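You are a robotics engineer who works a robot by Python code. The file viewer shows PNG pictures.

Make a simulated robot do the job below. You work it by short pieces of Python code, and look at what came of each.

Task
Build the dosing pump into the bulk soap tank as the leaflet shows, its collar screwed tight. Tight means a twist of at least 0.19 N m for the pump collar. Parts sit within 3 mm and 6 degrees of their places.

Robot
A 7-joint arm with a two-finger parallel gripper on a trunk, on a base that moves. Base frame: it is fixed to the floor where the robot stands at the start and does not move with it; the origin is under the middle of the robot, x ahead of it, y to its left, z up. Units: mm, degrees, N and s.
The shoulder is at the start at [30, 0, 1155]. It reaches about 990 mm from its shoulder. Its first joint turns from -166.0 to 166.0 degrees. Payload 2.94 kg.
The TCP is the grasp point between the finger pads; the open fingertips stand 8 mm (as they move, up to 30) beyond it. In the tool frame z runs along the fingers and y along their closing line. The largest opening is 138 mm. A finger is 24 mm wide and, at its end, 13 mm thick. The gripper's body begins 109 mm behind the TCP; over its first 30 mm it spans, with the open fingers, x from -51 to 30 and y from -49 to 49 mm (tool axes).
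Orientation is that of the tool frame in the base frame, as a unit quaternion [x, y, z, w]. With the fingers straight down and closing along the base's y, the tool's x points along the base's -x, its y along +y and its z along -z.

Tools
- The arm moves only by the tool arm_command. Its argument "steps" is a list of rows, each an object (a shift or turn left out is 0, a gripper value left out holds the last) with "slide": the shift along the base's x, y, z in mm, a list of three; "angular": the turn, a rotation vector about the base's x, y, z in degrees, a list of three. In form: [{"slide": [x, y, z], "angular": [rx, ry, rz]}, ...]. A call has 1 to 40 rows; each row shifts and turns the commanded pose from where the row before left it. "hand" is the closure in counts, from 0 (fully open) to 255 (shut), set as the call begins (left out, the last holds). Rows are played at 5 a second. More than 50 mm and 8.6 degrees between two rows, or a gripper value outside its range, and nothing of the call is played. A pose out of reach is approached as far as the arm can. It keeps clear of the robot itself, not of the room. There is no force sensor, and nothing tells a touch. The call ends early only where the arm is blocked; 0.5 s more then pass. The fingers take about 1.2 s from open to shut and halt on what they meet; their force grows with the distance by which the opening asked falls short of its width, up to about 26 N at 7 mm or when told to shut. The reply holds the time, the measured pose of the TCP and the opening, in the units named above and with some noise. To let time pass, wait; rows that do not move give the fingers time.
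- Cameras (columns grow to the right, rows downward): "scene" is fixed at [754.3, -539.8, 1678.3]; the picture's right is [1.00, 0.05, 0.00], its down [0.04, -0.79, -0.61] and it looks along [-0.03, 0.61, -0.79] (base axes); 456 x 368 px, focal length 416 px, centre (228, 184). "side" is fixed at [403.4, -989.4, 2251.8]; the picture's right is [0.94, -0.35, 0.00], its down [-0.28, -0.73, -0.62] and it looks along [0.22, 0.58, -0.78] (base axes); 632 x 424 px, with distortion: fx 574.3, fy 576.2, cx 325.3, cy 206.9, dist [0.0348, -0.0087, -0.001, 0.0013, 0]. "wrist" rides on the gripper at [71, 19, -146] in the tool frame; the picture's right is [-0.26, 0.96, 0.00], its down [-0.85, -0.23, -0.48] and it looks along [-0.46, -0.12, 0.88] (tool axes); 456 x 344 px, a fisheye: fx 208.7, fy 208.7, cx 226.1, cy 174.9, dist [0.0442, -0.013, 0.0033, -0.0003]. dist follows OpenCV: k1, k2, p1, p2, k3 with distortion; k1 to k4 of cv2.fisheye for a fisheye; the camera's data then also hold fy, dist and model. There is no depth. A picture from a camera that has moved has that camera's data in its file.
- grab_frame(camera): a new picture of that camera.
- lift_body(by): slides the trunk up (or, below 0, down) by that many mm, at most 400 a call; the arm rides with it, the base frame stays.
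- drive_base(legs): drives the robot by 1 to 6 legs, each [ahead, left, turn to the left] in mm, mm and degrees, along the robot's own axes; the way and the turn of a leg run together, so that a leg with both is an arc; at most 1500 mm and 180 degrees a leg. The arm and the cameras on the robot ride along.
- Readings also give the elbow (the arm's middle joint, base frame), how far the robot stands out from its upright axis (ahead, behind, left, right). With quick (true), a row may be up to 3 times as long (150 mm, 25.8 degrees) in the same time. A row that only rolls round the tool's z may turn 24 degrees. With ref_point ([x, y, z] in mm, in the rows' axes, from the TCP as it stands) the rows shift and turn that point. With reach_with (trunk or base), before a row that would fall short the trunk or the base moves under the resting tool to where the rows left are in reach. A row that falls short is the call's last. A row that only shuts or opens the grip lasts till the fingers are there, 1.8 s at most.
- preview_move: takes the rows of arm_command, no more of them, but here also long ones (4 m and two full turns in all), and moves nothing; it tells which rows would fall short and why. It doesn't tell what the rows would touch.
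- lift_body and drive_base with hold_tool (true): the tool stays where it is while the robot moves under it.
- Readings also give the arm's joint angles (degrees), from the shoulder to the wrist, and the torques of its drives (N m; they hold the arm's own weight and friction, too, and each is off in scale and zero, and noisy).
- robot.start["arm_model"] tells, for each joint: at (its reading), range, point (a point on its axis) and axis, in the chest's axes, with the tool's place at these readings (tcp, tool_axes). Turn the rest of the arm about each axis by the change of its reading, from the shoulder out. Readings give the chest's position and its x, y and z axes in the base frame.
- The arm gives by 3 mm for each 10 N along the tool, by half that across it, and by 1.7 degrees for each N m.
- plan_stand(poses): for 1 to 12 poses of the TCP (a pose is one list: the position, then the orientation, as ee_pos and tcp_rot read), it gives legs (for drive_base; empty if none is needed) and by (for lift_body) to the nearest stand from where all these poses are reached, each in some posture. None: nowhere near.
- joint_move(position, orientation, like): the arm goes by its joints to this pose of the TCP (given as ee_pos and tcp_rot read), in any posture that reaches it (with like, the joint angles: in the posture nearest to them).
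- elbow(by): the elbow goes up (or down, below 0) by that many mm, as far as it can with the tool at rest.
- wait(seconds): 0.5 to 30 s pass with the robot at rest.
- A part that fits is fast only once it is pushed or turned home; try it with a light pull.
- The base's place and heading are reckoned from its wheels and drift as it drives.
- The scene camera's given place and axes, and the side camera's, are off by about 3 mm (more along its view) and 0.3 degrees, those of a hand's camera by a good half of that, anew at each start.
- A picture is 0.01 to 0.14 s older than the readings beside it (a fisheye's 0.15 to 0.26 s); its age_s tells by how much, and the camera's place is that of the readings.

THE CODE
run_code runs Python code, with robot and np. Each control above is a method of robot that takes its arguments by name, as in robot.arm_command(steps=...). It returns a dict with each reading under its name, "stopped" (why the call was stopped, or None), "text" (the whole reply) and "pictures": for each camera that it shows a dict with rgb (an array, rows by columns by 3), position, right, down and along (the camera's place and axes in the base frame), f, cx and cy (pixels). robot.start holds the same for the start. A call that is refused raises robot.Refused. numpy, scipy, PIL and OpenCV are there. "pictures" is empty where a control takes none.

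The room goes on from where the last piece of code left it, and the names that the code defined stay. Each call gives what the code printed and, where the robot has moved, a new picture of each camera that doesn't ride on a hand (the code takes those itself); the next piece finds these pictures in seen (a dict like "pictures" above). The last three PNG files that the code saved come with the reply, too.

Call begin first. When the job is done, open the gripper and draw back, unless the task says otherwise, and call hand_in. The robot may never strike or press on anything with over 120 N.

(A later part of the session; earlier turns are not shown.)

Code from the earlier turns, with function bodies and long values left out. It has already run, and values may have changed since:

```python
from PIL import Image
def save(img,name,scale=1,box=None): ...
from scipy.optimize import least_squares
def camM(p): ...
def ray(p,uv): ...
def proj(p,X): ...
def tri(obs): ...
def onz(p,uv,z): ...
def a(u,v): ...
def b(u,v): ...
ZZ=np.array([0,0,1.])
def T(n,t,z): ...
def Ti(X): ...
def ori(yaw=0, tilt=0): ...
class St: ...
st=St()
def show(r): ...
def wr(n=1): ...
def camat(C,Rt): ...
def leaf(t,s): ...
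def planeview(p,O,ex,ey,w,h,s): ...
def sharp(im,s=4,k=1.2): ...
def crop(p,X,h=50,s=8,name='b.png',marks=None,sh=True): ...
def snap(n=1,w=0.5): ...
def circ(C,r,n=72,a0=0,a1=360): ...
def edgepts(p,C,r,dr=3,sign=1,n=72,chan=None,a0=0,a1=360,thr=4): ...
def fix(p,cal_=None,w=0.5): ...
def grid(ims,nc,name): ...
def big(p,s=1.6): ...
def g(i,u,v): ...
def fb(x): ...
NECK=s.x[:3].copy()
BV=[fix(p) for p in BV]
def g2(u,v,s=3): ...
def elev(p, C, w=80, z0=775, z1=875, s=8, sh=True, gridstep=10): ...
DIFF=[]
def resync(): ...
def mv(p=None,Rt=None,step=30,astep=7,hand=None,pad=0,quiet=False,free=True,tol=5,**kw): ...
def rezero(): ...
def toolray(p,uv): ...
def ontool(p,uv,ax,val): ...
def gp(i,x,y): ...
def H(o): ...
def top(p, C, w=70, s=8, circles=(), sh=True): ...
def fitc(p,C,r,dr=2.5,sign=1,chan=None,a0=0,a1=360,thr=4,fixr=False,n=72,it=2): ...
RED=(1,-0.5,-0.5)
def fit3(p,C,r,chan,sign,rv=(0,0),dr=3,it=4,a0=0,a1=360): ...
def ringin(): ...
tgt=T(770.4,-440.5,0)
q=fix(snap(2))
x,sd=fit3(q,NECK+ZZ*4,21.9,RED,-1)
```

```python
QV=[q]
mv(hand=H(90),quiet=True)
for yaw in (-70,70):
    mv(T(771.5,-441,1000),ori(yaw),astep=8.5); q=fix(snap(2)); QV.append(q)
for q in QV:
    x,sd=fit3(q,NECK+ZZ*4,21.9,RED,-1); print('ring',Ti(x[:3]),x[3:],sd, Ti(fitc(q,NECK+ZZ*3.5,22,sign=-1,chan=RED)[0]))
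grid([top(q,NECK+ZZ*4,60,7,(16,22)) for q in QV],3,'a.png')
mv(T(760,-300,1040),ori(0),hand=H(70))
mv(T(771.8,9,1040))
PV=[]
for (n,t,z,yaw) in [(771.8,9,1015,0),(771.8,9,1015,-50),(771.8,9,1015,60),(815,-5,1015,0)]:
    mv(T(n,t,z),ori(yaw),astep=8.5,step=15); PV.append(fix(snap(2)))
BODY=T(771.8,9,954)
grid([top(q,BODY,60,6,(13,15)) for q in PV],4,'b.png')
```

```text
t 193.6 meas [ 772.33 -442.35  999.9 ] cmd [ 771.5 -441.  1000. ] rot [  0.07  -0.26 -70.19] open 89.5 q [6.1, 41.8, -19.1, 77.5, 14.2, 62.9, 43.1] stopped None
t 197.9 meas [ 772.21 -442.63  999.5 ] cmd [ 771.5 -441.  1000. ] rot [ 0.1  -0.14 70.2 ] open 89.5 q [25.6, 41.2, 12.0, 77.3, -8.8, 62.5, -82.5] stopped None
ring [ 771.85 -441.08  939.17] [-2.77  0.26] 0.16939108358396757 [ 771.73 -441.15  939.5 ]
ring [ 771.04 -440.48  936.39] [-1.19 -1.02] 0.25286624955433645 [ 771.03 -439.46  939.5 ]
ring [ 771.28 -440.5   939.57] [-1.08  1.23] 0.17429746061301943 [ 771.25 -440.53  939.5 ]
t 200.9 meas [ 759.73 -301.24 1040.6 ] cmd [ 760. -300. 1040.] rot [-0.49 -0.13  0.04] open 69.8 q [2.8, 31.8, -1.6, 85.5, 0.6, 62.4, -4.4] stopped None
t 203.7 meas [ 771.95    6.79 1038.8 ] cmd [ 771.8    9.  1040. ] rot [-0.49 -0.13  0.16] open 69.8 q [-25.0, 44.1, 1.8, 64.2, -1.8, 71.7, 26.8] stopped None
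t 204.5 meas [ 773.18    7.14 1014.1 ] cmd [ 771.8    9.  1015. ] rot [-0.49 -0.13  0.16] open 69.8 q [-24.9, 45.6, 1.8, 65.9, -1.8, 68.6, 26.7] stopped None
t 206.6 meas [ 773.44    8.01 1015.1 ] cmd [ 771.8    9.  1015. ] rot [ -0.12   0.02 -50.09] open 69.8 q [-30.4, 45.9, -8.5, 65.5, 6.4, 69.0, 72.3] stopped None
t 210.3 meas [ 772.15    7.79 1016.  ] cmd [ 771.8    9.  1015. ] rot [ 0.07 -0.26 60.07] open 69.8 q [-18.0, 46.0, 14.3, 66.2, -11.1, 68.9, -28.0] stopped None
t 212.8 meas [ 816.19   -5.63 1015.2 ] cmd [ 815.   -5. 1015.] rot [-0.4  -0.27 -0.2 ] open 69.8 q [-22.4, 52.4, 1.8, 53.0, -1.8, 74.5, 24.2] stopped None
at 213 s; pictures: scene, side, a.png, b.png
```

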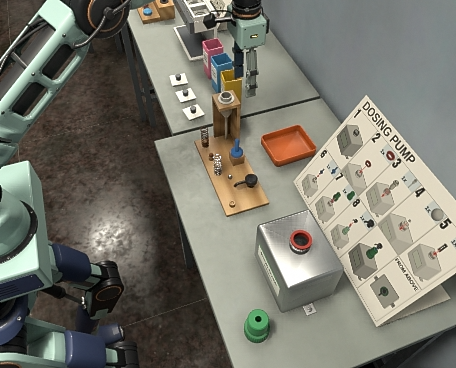

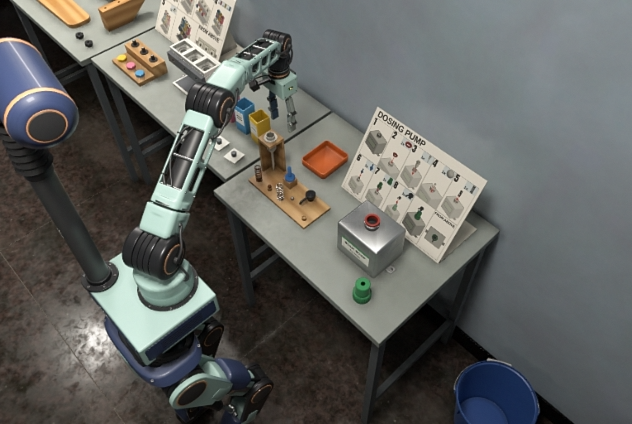

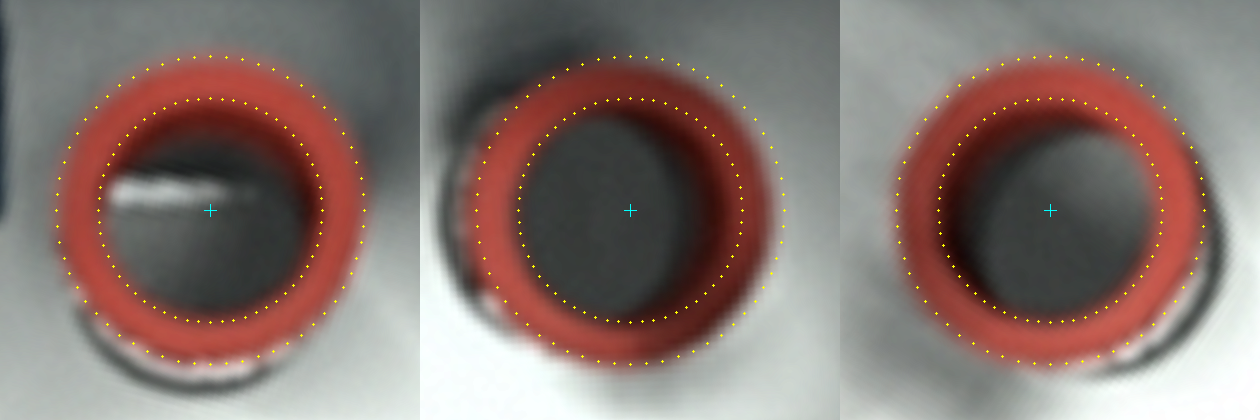

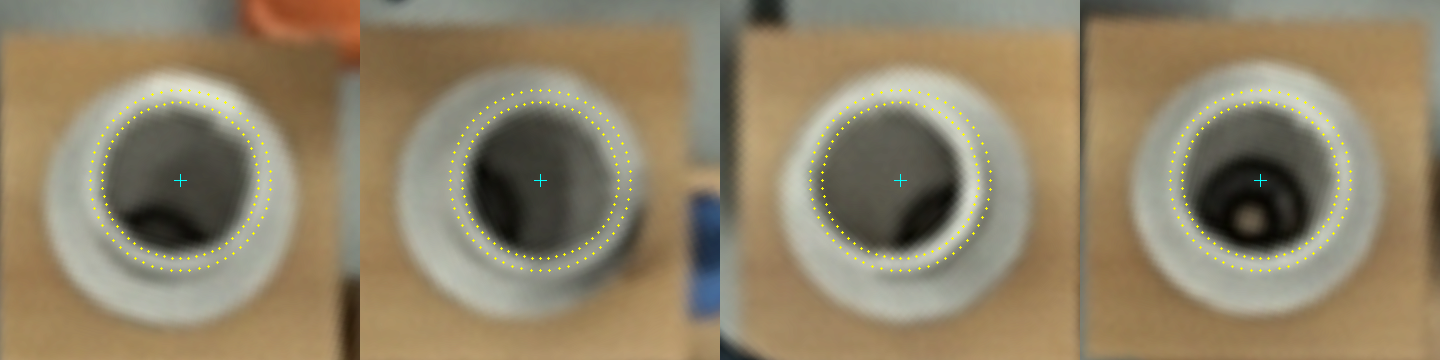

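```python
def multifit(views,C,r,dr=2,sign=1,chan=None,thr=3,it=3,arcs=None,fixz=False):
    x=np.r_[C,r]
    for k in range(it):
        Es=[]
        for j,p in enumerate(views):
            if arcs is None: a0,a1=0,360
            else:
                d=Ti(p['position']-x[:3]); a_=np.degrees(np.arctan2(d[1],d[0])); a0,a1=a_+arcs[0],a_+arcs[1]
            Es.append(edgepts(p,x[:3],x[3],dr,sign,60,chan,a0,a1,thr))
        def f(y): return np.r_[np.concatenate([np.hypot(*(onz(p,e,y[2])[:,:2]-y[:2]).T)-y[3] for p,e in zip(views,Es) if len(e)>2]),(y[2]-C[2])*(100 if fixz else 0)]
        s=least_squares(f,x,loss='soft_l1',f_scale=0.3); x=s.x
    return x[:3],x[3],np.std(s.fun),[len(e) for e in Es]
V=PV+[BV[4],BV[5]]
C,r_,sd,n=multifit(V,T(771.8,9,942),22,3,-1,(-1,0,1)); print('flange',Ti(C),r_,sd,n); FL=C
C,r_,sd,n=multifit(V,T(772,9,955),12.3,2,1); print('rim',Ti(C),r_,sd,n); BODY=C
grid([crop(q,BODY,30,7,None,marks=[(circ(FL,22),(255,255,0)),(circ(BODY,r_),(255,0,0)),(circ(BODY,14.5),(0,0,255))]) for q in V[:4]+[BV[1],BV[5]]],3,'a.png')
print(Ti(BV[1]['position']))
Image.fromarray(elev(BV[1],BODY,70,920,980,10)).save('b.png')
```

```text
flange [771.48   9.37 944.87] 22.050684617447242 0.5249684995773173 [60, 60, 60, 60, 60, 60]
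rim [771.53   9.61 956.16] 12.130849047941732 0.5422374502386126 [60, 60, 60, 60, 60, 60]
[ 649.21 -129.34 1065.96]
at 213 s; pictures: a.png, b.png
```

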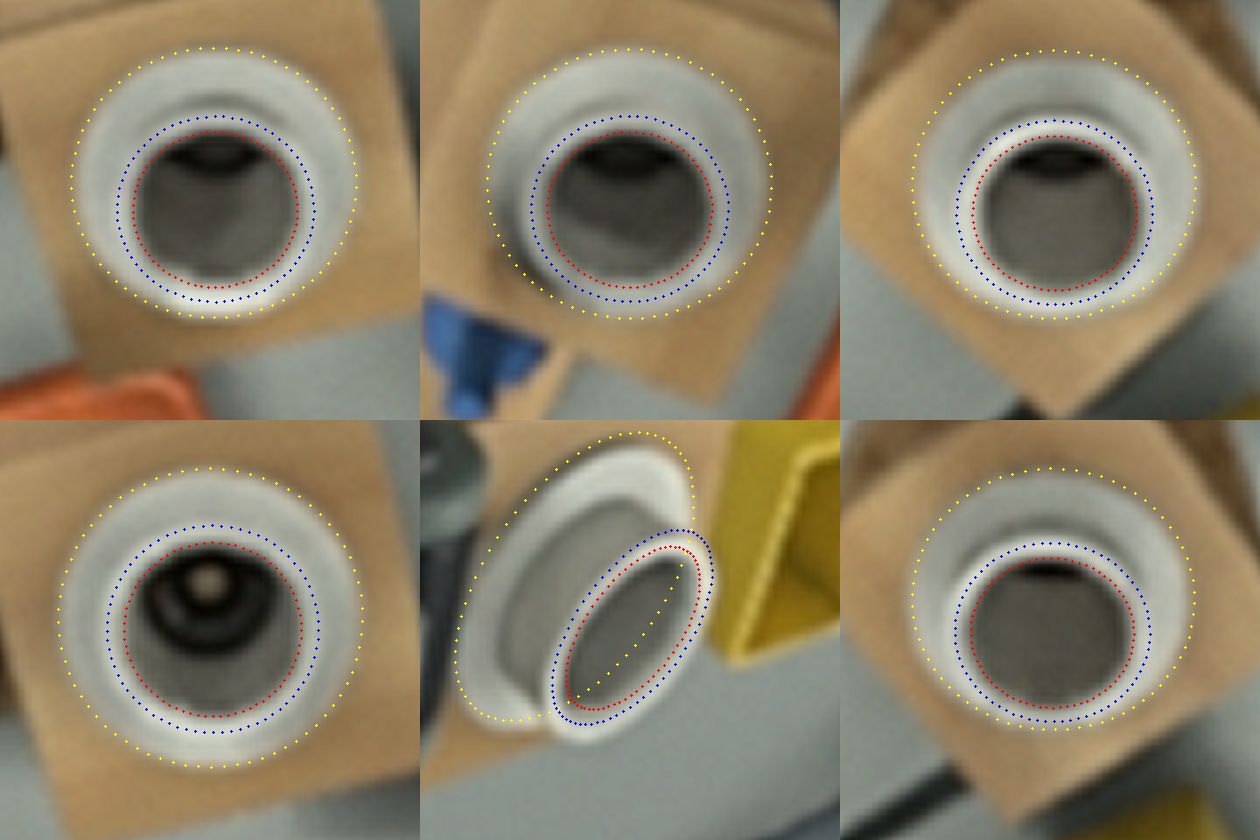

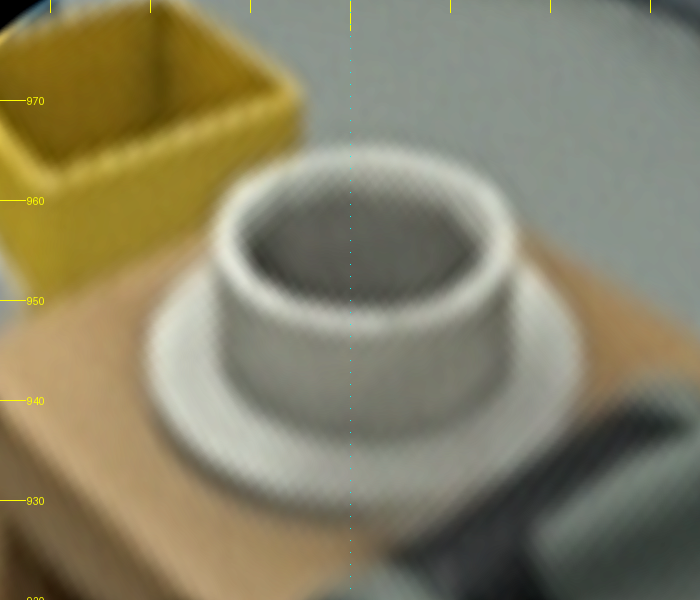

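```python
DIFF[:]=DIFF[-8:]; rezero()
mv(T(771.5,9.5,1010),ori(0),hand=H(44),step=15)
mv(T(771.5,9.5,990),step=5)
def rel(p,C,r,**k):
    Cc,r_,sd,n=fitc(p,C,r,**k); d=Ti(Cc-p['tp']); print('  rel',d,'abs',Ti(Cc),'r',round(r_,2),'sd',round(sd,2),n,'open',p['open']); return Cc-p['tp']
p=fix(snap(2)); d=rel(p,BODY,12.2,dr=2); rel(p,FL,22,sign=-1,chan=(-1,0,1),a0=130,a1=230,fixr=True)
mv(np.r_[(st.p+d)[:2],975.5],step=4)
p=fix(snap(2)); d=rel(p,BODY,12.2,dr=2)
crop(p,BODY,50,7,'a.png');
```

```text
rezero 8 [ 0.75 -1.39 -0.1 ] [-0.22 -0.14  0.02] sd [0.54 0.55 0.69 0.25 0.15 0.15]
t 214.4 meas [ 772.02    9.8  1010.8 ] cmd [ 771.5    9.5 1010. ] rot [-0.14 -0.09 -0.07] open 43.5 q [-24.9, 45.9, 2.1, 65.9, -1.7, 68.3, 27.0] stopped None
t 215.6 meas [772.86   9.99 990.8 ] cmd [771.5   9.5 990. ] rot [-0.09  0.14 -0.07] open 43.5 q [-24.8, 47.2, 2.1, 66.9, -1.6, 66.1, 27.0] stopped None
  rel [ -0.37  -1.06 -34.29] abs [771.74   8.66 956.16] r 12.41 sd 0.51 72 open 43.5
  rel [ -0.52  -1.14 -45.58] abs [771.59   8.58 944.87] r 22.0 sd 0.18 72 open 43.5
t 217.3 meas [771.17   9.07 976.4 ] cmd [771.13   8.44 975.5 ] rot [-0.09  0.14 -0.07] open 43.5 q [-24.8, 47.9, 2.0, 68.0, -1.7, 64.3, 26.9] stopped None
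  rel [  0.31   0.02 -19.74] abs [771.4    8.64 956.16] r 12.52 sd 0.47 72 open 43.5
a.png origin 176 108 scale 7
at 218 s; pictures: scene, side, a.png
```

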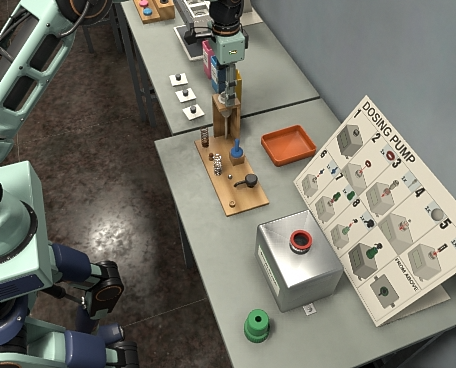

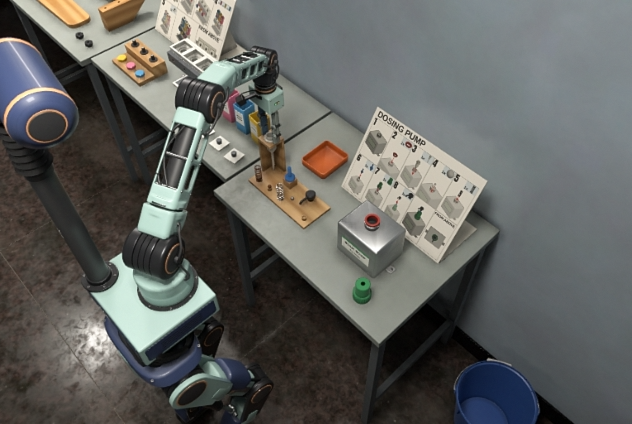

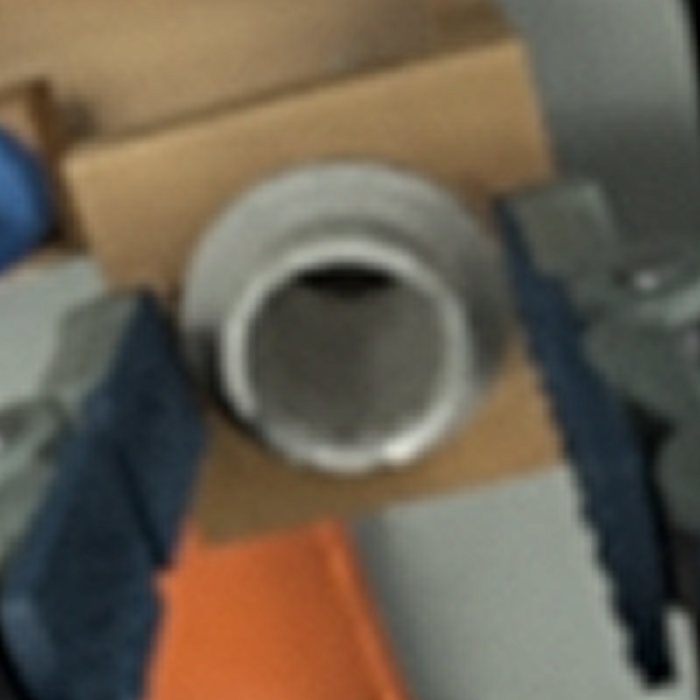

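```python
mv(hand=H(26),pad=4)
def bodyin():
    p=fix(snap()); rel(p,p['tp']-ZZ*19.7,12.3,dr=2); return p
p0=bodyin()
mv(st.p+ZZ*20,step=4); p1=bodyin()
mv(st.p+ZZ*50,step=6); p2=bodyin()
grid([crop(p,p['tp']-ZZ*30,50,4.5,None) for p in (p0,p1,p2)],3,'a.png')
```

```text
t 219.1 meas [771.12   8.44 977.7 ] cmd [771.13   8.44 975.5 ] rot [0.14 0.09 0.04] open 30.2 q [-24.7, 47.7, 2.1, 68.2, -1.6, 64.1, 26.8] stopped None
  rel [  0.46  -0.2  -19.7 ] abs [771.58   8.24 956.85] r 12.5 sd 0.47 66 open 30.2
t 220.9 meas [772.23   9.27 995.2 ] cmd [771.13   8.44 995.5 ] rot [0.16 0.2  0.04] open 30.2 q [-24.6, 46.8, 2.2, 66.8, -1.5, 66.6, 26.7] stopped None
  rel [  0.52  -0.23 -19.7 ] abs [772.13   8.6  975.65] r 12.61 sd 0.42 63 open 30.2
t 223.8 meas [ 772.69    9.84 1046.4 ] cmd [ 771.13    8.44 1045.5 ] rot [0.14 0.09 0.04] open 30.2 q [-24.7, 44.1, 2.2, 63.1, -1.5, 72.8, 26.7] stopped None
  rel [  0.49  -0.04 -19.7 ] abs [ 772.4     9.1  1026.15] r 12.49 sd 0.54 66 open 30.2
at 224 s; pictures: scene, side, a.png
```

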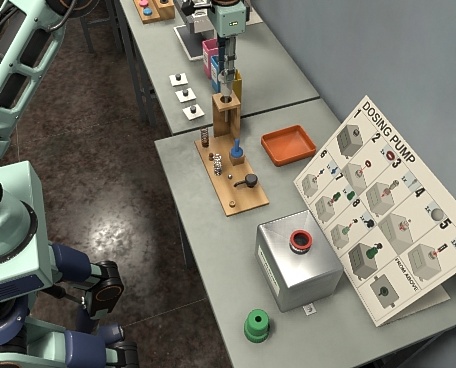

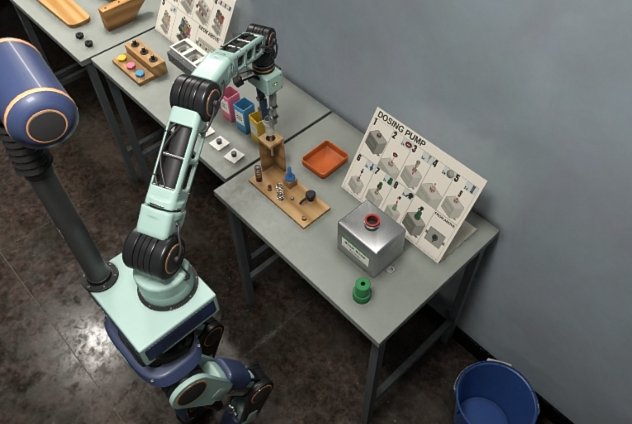

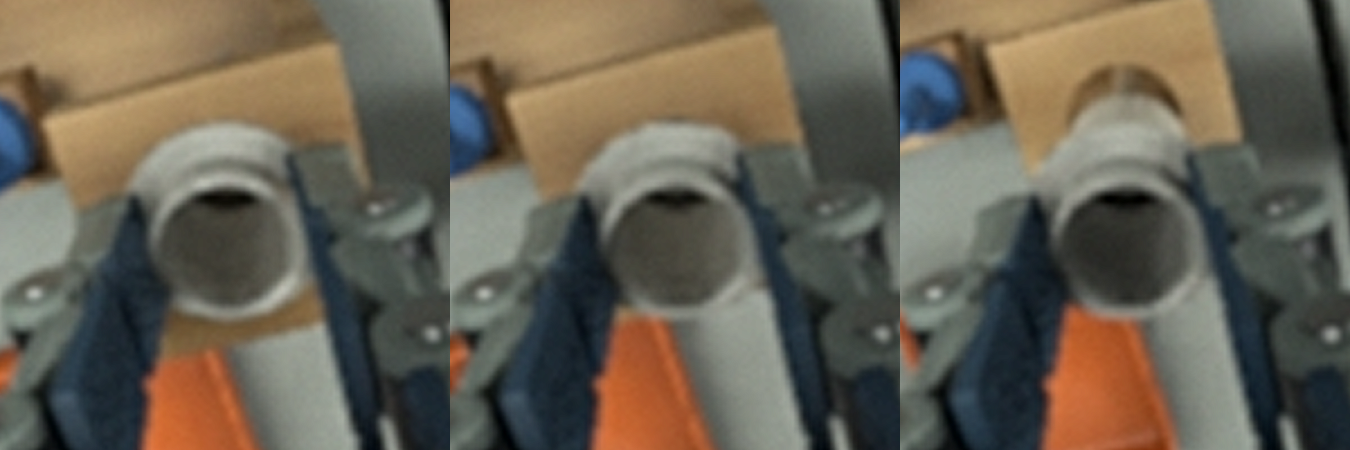

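```python
mv(T(771.2,8.5,1160),step=8); p1=bodyin()
mv(T(765,-200,1160),step=12)
mv(T(771.3,-440.8,1160),step=12); p2=fix(snap(3))
def axis(p,z0,z1,r=0): 
    zs=np.arange(z0,z1,3.); return np.array([p['tp']+p['tR'].apply([0,0,z]) for z in zs])
grid([crop(p,p['tp']-ZZ*80,50,6,None,marks=[(axis(p,20,183),(255,255,0))]) for p in (p1,p2)],2,'a.png')
sc=robot.grab_frame(camera='scene')['pictures']['scene']; sd_=robot.grab_frame(camera='side')['pictures']['side']
grid([crop(x,p2['tp']-ZZ*110,60,5.5,None,marks=[(axis(p2,20,183),(255,255,0))]) for x in (sc,sd_)],2,'b.png')
```

```text
t 227.7 meas [ 772.72    7.33 1160.5 ] cmd [ 771.2    8.5 1160. ] rot [0.14 0.09 0.04] open 30.2 q [-24.8, 42.6, 2.2, 47.1, -1.4, 90.3, 26.5] stopped None
  rel [  0.57  -0.17 -19.7 ] abs [ 772.59    7.77 1140.45] r 12.45 sd 0.6 68 open 30.2
t 232.1 meas [ 767.65 -199.57 1160.4 ] cmd [ 765. -200. 1160.] rot [0.25 0.07 0.04] open 30.2 q [-6.5, 28.9, -0.3, 70.2, 0.4, 80.9, 6.2] stopped None
t 236.8 meas [ 771.66 -440.34 1158.4 ] cmd [ 771.3 -440.8 1160. ] rot [0.14 0.09 0.04] open 30.2 q [15.6, 34.8, -4.2, 60.7, 2.6, 84.6, -19.3] stopped None
at 237 s; pictures: scene, side, a.png, b.png
```

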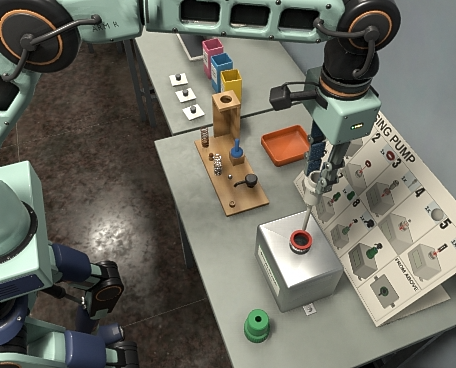

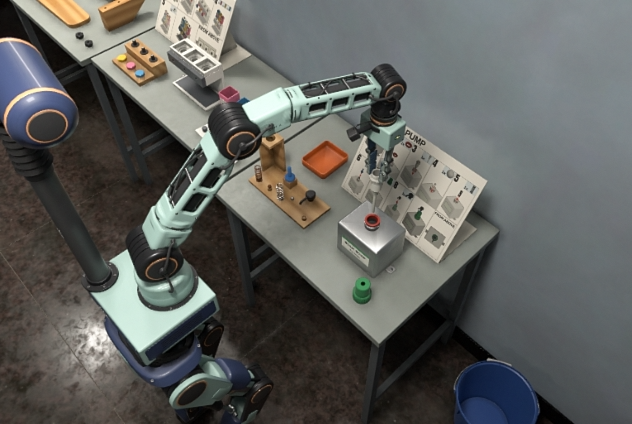

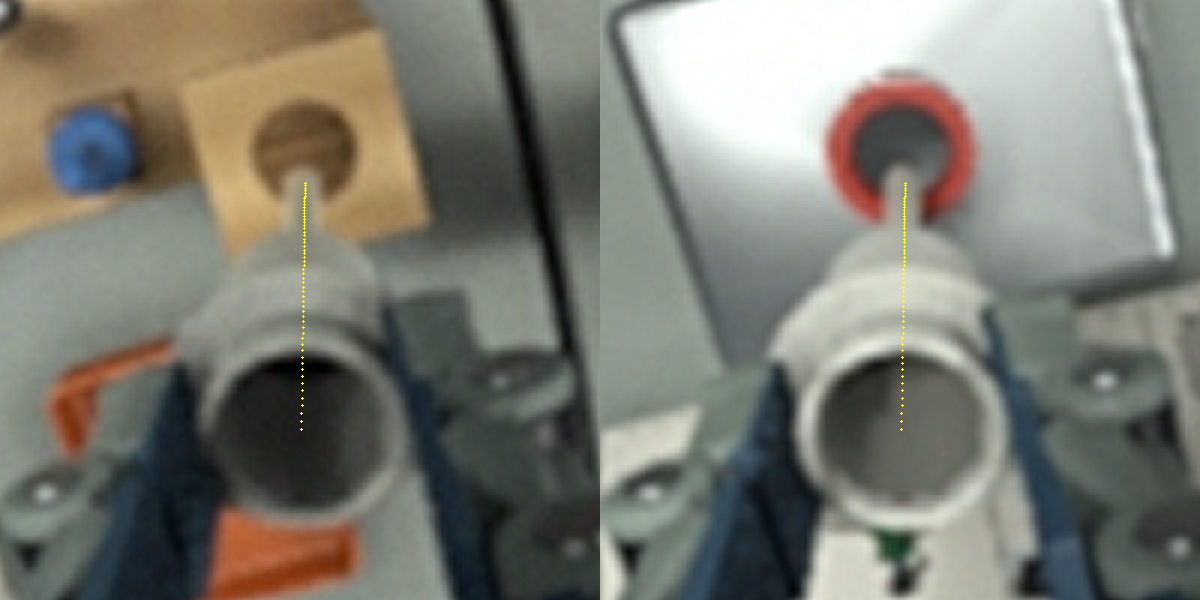

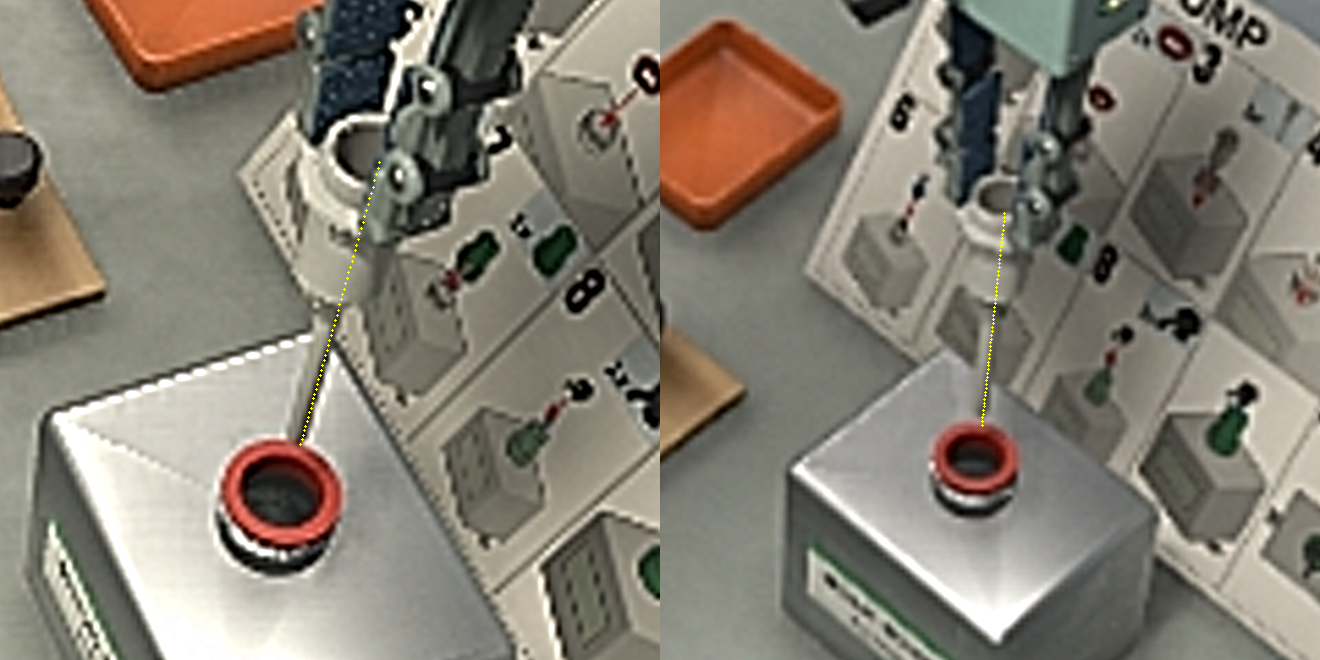

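```python
mv(T(771.0,-440.8,1110),step=8); p1=fix(snap())
RT=NECK+ZZ*3.5
rel(p1,RT,22,sign=-1,chan=RED,a0=60,a1=270)
mv(T(771.0,-440.8,1045),step=8); p2=fix(snap(2))
d=rel(p2,RT,22,sign=-1,chan=RED,a0=90,a1=240,fixr=True)
grid([crop(p,p['tp']-ZZ*80,50,6,None,marks=[(axis(p,20,183),(255,255,0))]) for p in (p1,p2)],2,'a.png')
```

```text
t 239.2 meas [ 771.59 -441.28 1110.2 ] cmd [ 771.  -440.8 1110. ] rot [0.14 0.09 0.04] open 30.2 q [15.4, 35.4, -4.2, 67.6, 2.6, 77.1, -19.4] stopped None
  rel [  -1.17   -0.51 -170.75] abs [ 770.1 -441.6  939.5] r 21.51 sd 0.17 72 open 30.2
t 241.9 meas [ 772.32 -440.83 1046.6 ] cmd [ 771.  -440.8 1045. ] rot [0.14 0.09 0.04] open 30.2 q [15.5, 38.0, -4.0, 74.0, 2.8, 68.1, -19.6] stopped None
  rel [  -1.07    0.59 -106.3 ] abs [ 770.57 -440.27  939.5 ] r 22.0 sd 0.22 72 open 30.2
at 242 s; pictures: scene, side, a.png
```

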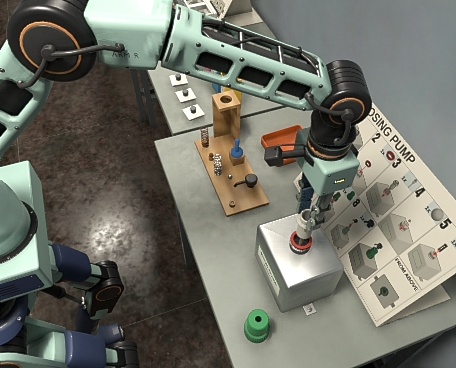

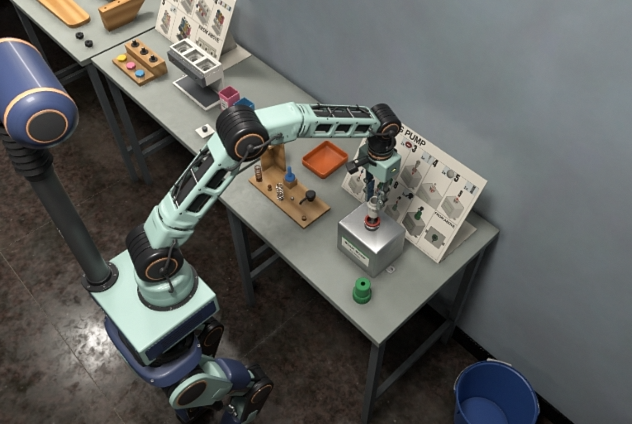

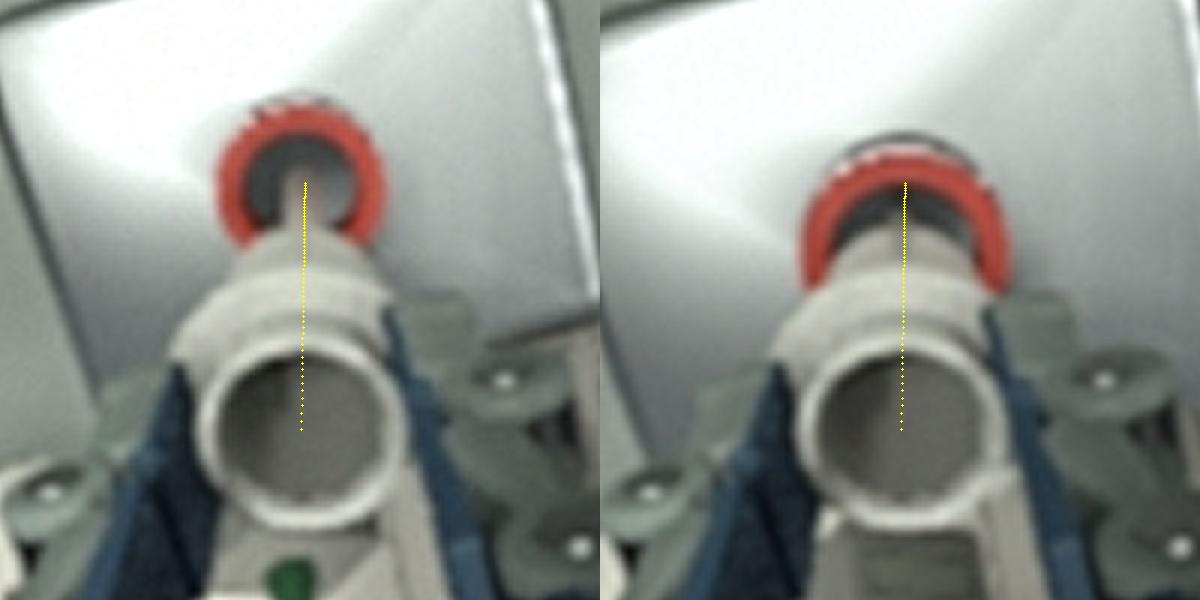

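```python
mv(T(770.1,-440.5,1005),step=4,free=False); p1=bodyin()
rel(p1,RT,22,sign=-1,chan=RED,a0=110,a1=220,fixr=True)
mv(T(770.1,-440.5,980),step=4,free=False); p2=bodyin()
mv(T(770.1,-440.5,974.5),step=2,free=False); p3=bodyin()
grid([crop(p,p['tp']-ZZ*30,45,5,None) for p in (p1,p2,p3)],3,'a.png')
```

```text
t 245.1 meas [ 771.35 -439.77 1005.4 ] cmd [ 770.1 -440.5 1005. ] rot [0.14 0.09 0.04] open 30.2 q [15.5, 40.1, -3.8, 77.3, 2.9, 62.8, -19.7] stopped None
  rel [  0.35   0.05 -19.7 ] abs [ 771.02 -440.11  985.55] r 12.37 sd 0.5 72 open 30.2
  rel [  0.26  -0.56 -65.75] abs [ 770.92 -440.72  939.5 ] r 22.0 sd 0.18 72 open 30.2
t 247.4 meas [ 770.63 -440.99  981.1 ] cmd [ 770.1 -440.5  980. ] rot [0.14 0.09 0.04] open 30.2 q [15.5, 41.7, -3.7, 78.7, 3.0, 59.8, -19.8] stopped None
  rel [  0.26  -0.   -19.7 ] abs [ 770.66 -440.77  960.8 ] r 12.37 sd 0.49 72 open 30.2
t 248.7 meas [ 770.63 -441.75  975.8 ] cmd [ 770.1 -440.5  974.5] rot [0.14 0.09 0.04] open 30.2 q [15.7, 42.2, -3.7, 78.8, 3.0, 59.1, -19.9] stopped None
  rel [  0.27   0.01 -19.7 ] abs [ 770.58 -440.98  955.45] r 12.39 sd 0.52 72 open 30.2
at 249 s; pictures: scene, side, a.png
```

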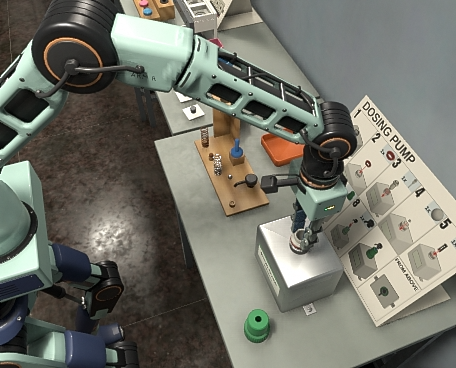

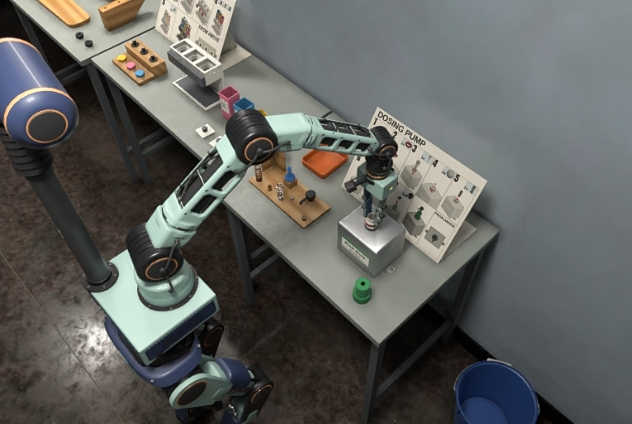

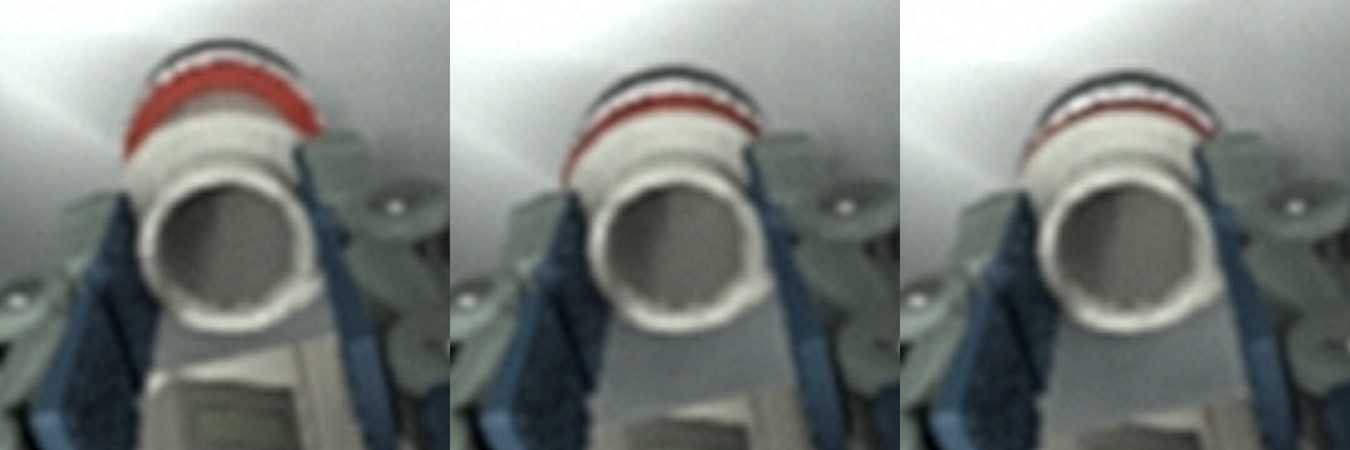

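```python
mv(T(770.1,-440.5,971),step=1,free=False); p3=bodyin()
mv(T(770.1,-440.5,974.5),step=2,free=False,hand=H(50),pad=2)
mv(T(771,-440.7,1010),step=8,hand=H(60))
QV=[fix(snap(2))]
for (n,t,z,yaw) in [(771,-440.7,1010,-60),(771,-440.7,1010,60),(830,-460,1010,0)]:
    mv(T(n,t,z),ori(yaw),astep=8.5,step=15); QV.append(fix(snap(2)))
C,r_,sd,n=multifit(QV,T(771,-440.7,955),12.3,2,1); print('rim',Ti(C),r_,sd,n); BT=C
grid([crop(q,BT,30,6,None,marks=[(circ(BT,r_),(255,0,0))]) for q in QV],4,'a.png')
save(robot.grab_frame(camera='scene')['pictures']['scene']['rgb'],'b.png',14,(275,215,330,265))
```

```text
t 250.2 meas [ 771.74 -440.91  973.4 ] cmd [ 770.1 -440.5  971. ] rot [0.14 0.09 0.04] open 30.2 q [15.6, 42.3, -3.7, 79.0, 3.0, 58.8, -19.8] stopped None
  rel [  0.33   0.07 -19.7 ] abs [ 771.23 -440.68  952.5 ] r 12.42 sd 0.49 72 open 30.2
t 251.6 meas [ 770.32 -440.42  976.7 ] cmd [ 770.1 -440.5  974.5] rot [ 0.11 -0.02  0.04] open 49.4 q [15.6, 42.0, -3.7, 79.1, 3.0, 59.0, -19.8] stopped None
t 253.0 meas [ 771.6 -440.2 1011.6] cmd [ 771.  -440.7 1010. ] rot [ 0.11 -0.02  0.04] open 60.5 q [15.5, 39.7, -3.8, 77.0, 2.8, 63.3, -19.6] stopped None
t 255.6 meas [ 772.37 -442.26 1010.4 ] cmd [ 771.  -440.7 1010. ] rot [  0.12  -0.02 -60.36] open 60.5 q [7.5, 40.7, -16.7, 77.0, 12.2, 63.9, 34.6] stopped None
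t 259.4 meas [ 772.47 -441.76 1010.7 ] cmd [ 771.  -440.7 1010. ] rot [ 0.    0.   60.14] open 60.5 q [23.0, 39.9, 8.2, 76.8, -5.9, 63.6, -74.3] stopped None
t 262.0 meas [ 830.37 -459.37 1011.8 ] cmd [ 830. -460. 1010.] rot [0.27 0.18 0.04] open 60.5 q [15.9, 51.5, -4.2, 55.4, 3.6, 73.4, -19.7] stopped None
rim [ 771.73 -441.09  951.33] 12.069725352352311 0.42033207745290413 [60, 60, 60, 60]
at 262 s; pictures: scene, side, a.png, b.png
```

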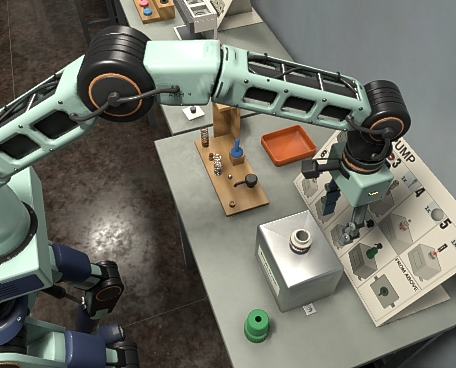

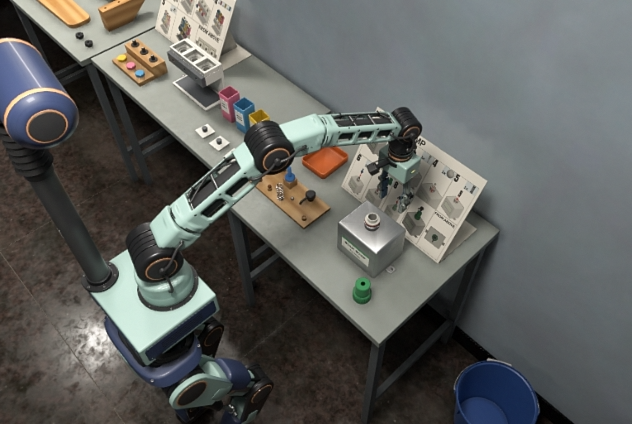

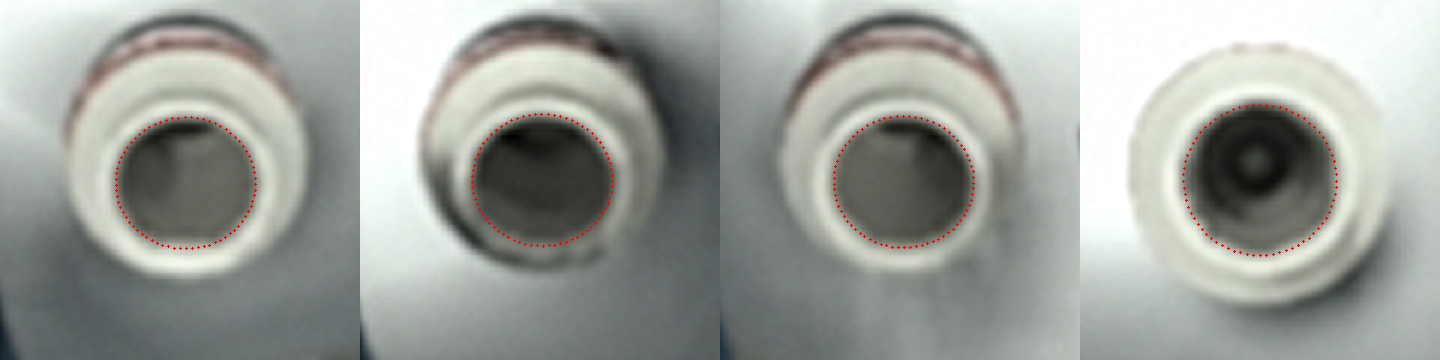

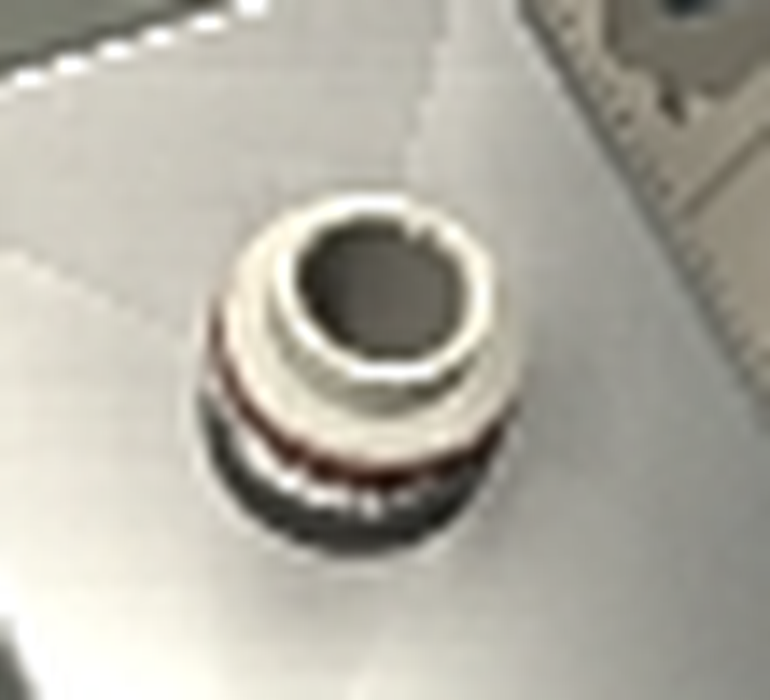

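```python
DIFF[:]=DIFF[-5:]; rezero()
BALL=T(731.9,-131,796)
mv(T(760,-300,1010),ori(-20))
mv(T(731.9,-131,960),ori(-48),hand=H(26))
mv(T(731.9,-131,910),step=12)
p1=fix(snap(3))
def sph(p,C,r,n=48):
    d=C-p['position']; d/=np.linalg.norm(d); e1=np.cross(d,ZZ); e1/=np.linalg.norm(e1); e2=np.cross(d,e1)
    a=np.linspace(0,2*np.pi,n,endpoint=False); return C+r*(np.cos(a)[:,None]*e1+np.sin(a)[:,None]*e2)
def foot(p,o,z,C):
    out=[]
    for sy in (-1,1):
        for x in np.linspace(-12,12,13):
            for y in (o/2,o/2+13): out.append([x,sy*y,0])
        for y in np.linspace(o/2,o/2+13,7):
            for x in (-12,12): out.append([x,sy*y,0])
    return p['tR'].apply(out)+np.r_[C[:2],z]
crop(p1,BALL,60,8,'a.png',marks=[(sph(p1,BALL,6,24),(255,0,0)),(foot(p1,26,792,BALL),(255,255,0))]);
```

```text
rezero 5 [ 1.03 -0.31  1.22] [ 0.12  0.03 -0.02] sd [0.72 0.66 0.56 0.06 0.11 0.18]
t 264.3 meas [ 758.47 -298.55 1008.9 ] cmd [ 760. -300. 1010.] rot [ -0.02  -0.11 -20.05] open 60.5 q [-1.5, 33.7, -7.7, 88.1, 5.0, 58.5, 12.4] stopped None
t 266.0 meas [ 731.95 -131.19  962.1 ] cmd [ 731.9 -131.   960. ] rot [ -0.07  -0.35 -47.76] open 26.1 q [-22.8, 36.3, -11.8, 93.0, 8.7, 51.3, 55.6] stopped None
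t 267.4 meas [ 731.85 -130.93  908.7 ] cmd [ 731.9 -131.   910. ] rot [ -0.02  -0.12 -48.21] open 26.1 q [-22.2, 41.2, -10.9, 94.3, 9.9, 45.4, 55.2] stopped None
a.png origin 165 69 scale 8
at 268 s; pictures: scene, side, a.png
```

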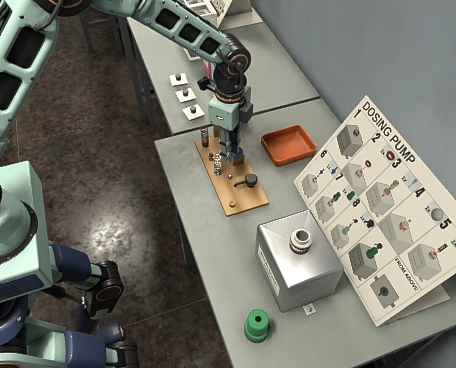

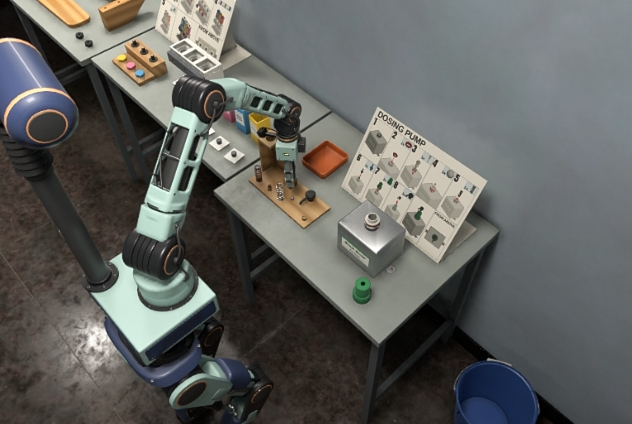

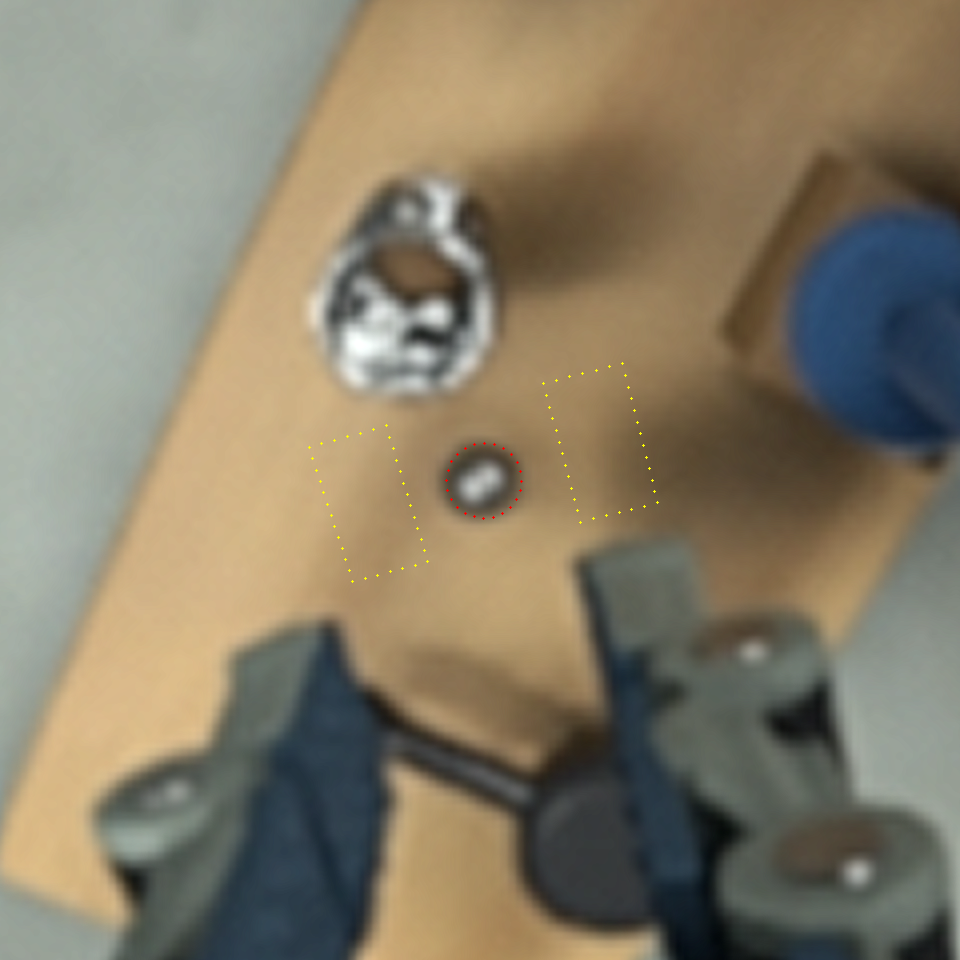

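```python
mv(T(731.9,-131,860),step=8,hand=H(23))
mv(T(731.9,-131,835),step=5)
p1=fix(snap(2))
mv(T(731.9,-131,822),step=3)
p2=fix(snap(2))
grid([crop(p,p['tp']-ZZ*25,45,7,None,marks=[(sph(p,np.r_[p['tp'][:2],796],6,24),(255,0,0))]) for p in (p1,p2)],2,'a.png')
```

```text
t 269.7 meas [ 732.53 -131.11  859.7 ] cmd [ 731.9 -131.   860. ] rot [ -0.05  -0.23 -48.21] open 23.1 q [-21.4, 46.4, -9.9, 94.3, 10.9, 40.1, 54.3] stopped None
t 271.1 meas [ 732.53 -131.11  836.2 ] cmd [ 731.9 -131.   835. ] rot [  0.07  -0.25 -48.21] open 23.1 q [-21.0, 49.1, -9.3, 94.1, 11.4, 37.6, 54.0] stopped None
t 272.8 meas [ 731.35 -129.53  821.7 ] cmd [ 731.9 -131.   822. ] rot [  0.07  -0.25 -48.21] open 23.1 q [-20.9, 50.8, -9.1, 93.7, 11.7, 36.3, 53.9] stopped None
at 273 s; pictures: scene, side, a.png
```

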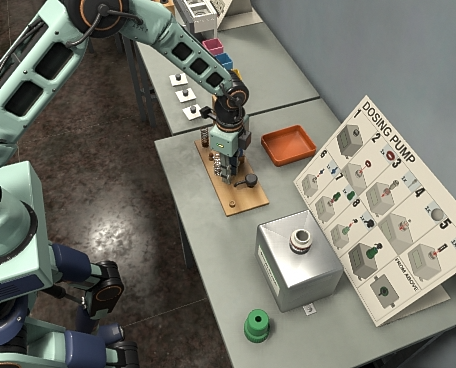

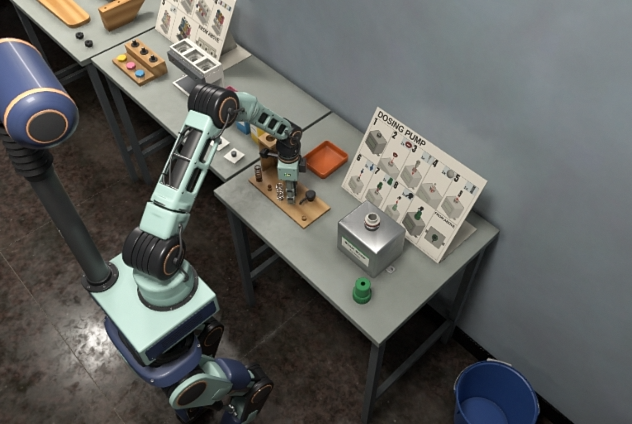

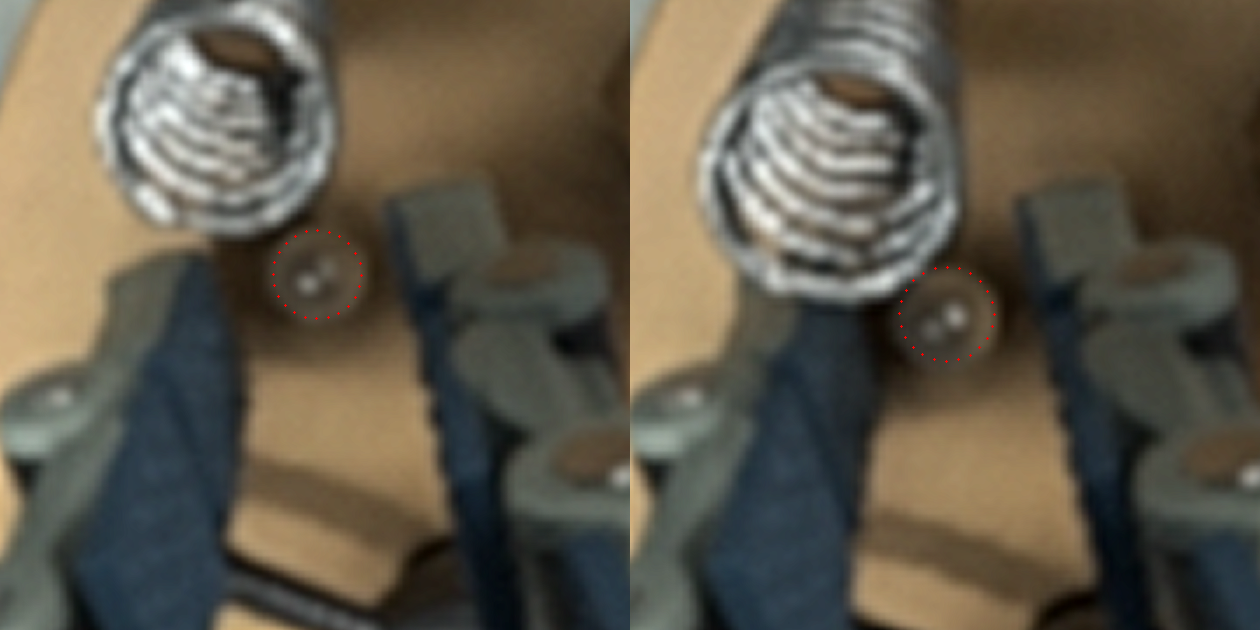

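```python
mv(T(731.9,-131,821),step=3,free=False)
mv(hand=H(9.8),pad=4)
p1=fix(snap(2))
mv(T(731.9,-131,835),step=3)
p2=fix(snap(2))
grid([crop(p,p['tp']-ZZ*25,45,7,None,marks=[(sph(p,p['tp']-ZZ*25,6.3,24),(255,0,0))]) for p in (p1,p2)],2,'a.png')
```

```text
t 273.8 meas [ 731.66 -132.15  821.3 ] cmd [ 731.9 -131.   821. ] rot [  0.07  -0.25 -48.21] open 23.1 q [-20.8, 50.8, -9.0, 93.8, 11.7, 36.1, 53.8] stopped None
t 275.2 meas [ 731.57 -132.12  821.3 ] cmd [ 731.9 -131.   821. ] rot [  0.07  -0.25 -48.21] open 13.1 q [-20.8, 50.8, -9.0, 93.8, 11.7, 36.1, 53.8] stopped None
t 277.0 meas [ 732.69 -131.5   835.9 ] cmd [ 731.9 -131.   835. ] rot [  0.07  -0.25 -48.21] open 13.1 q [-21.0, 49.2, -9.4, 94.0, 11.5, 37.6, 53.9] stopped None
at 278 s; pictures: scene, side, a.png
```

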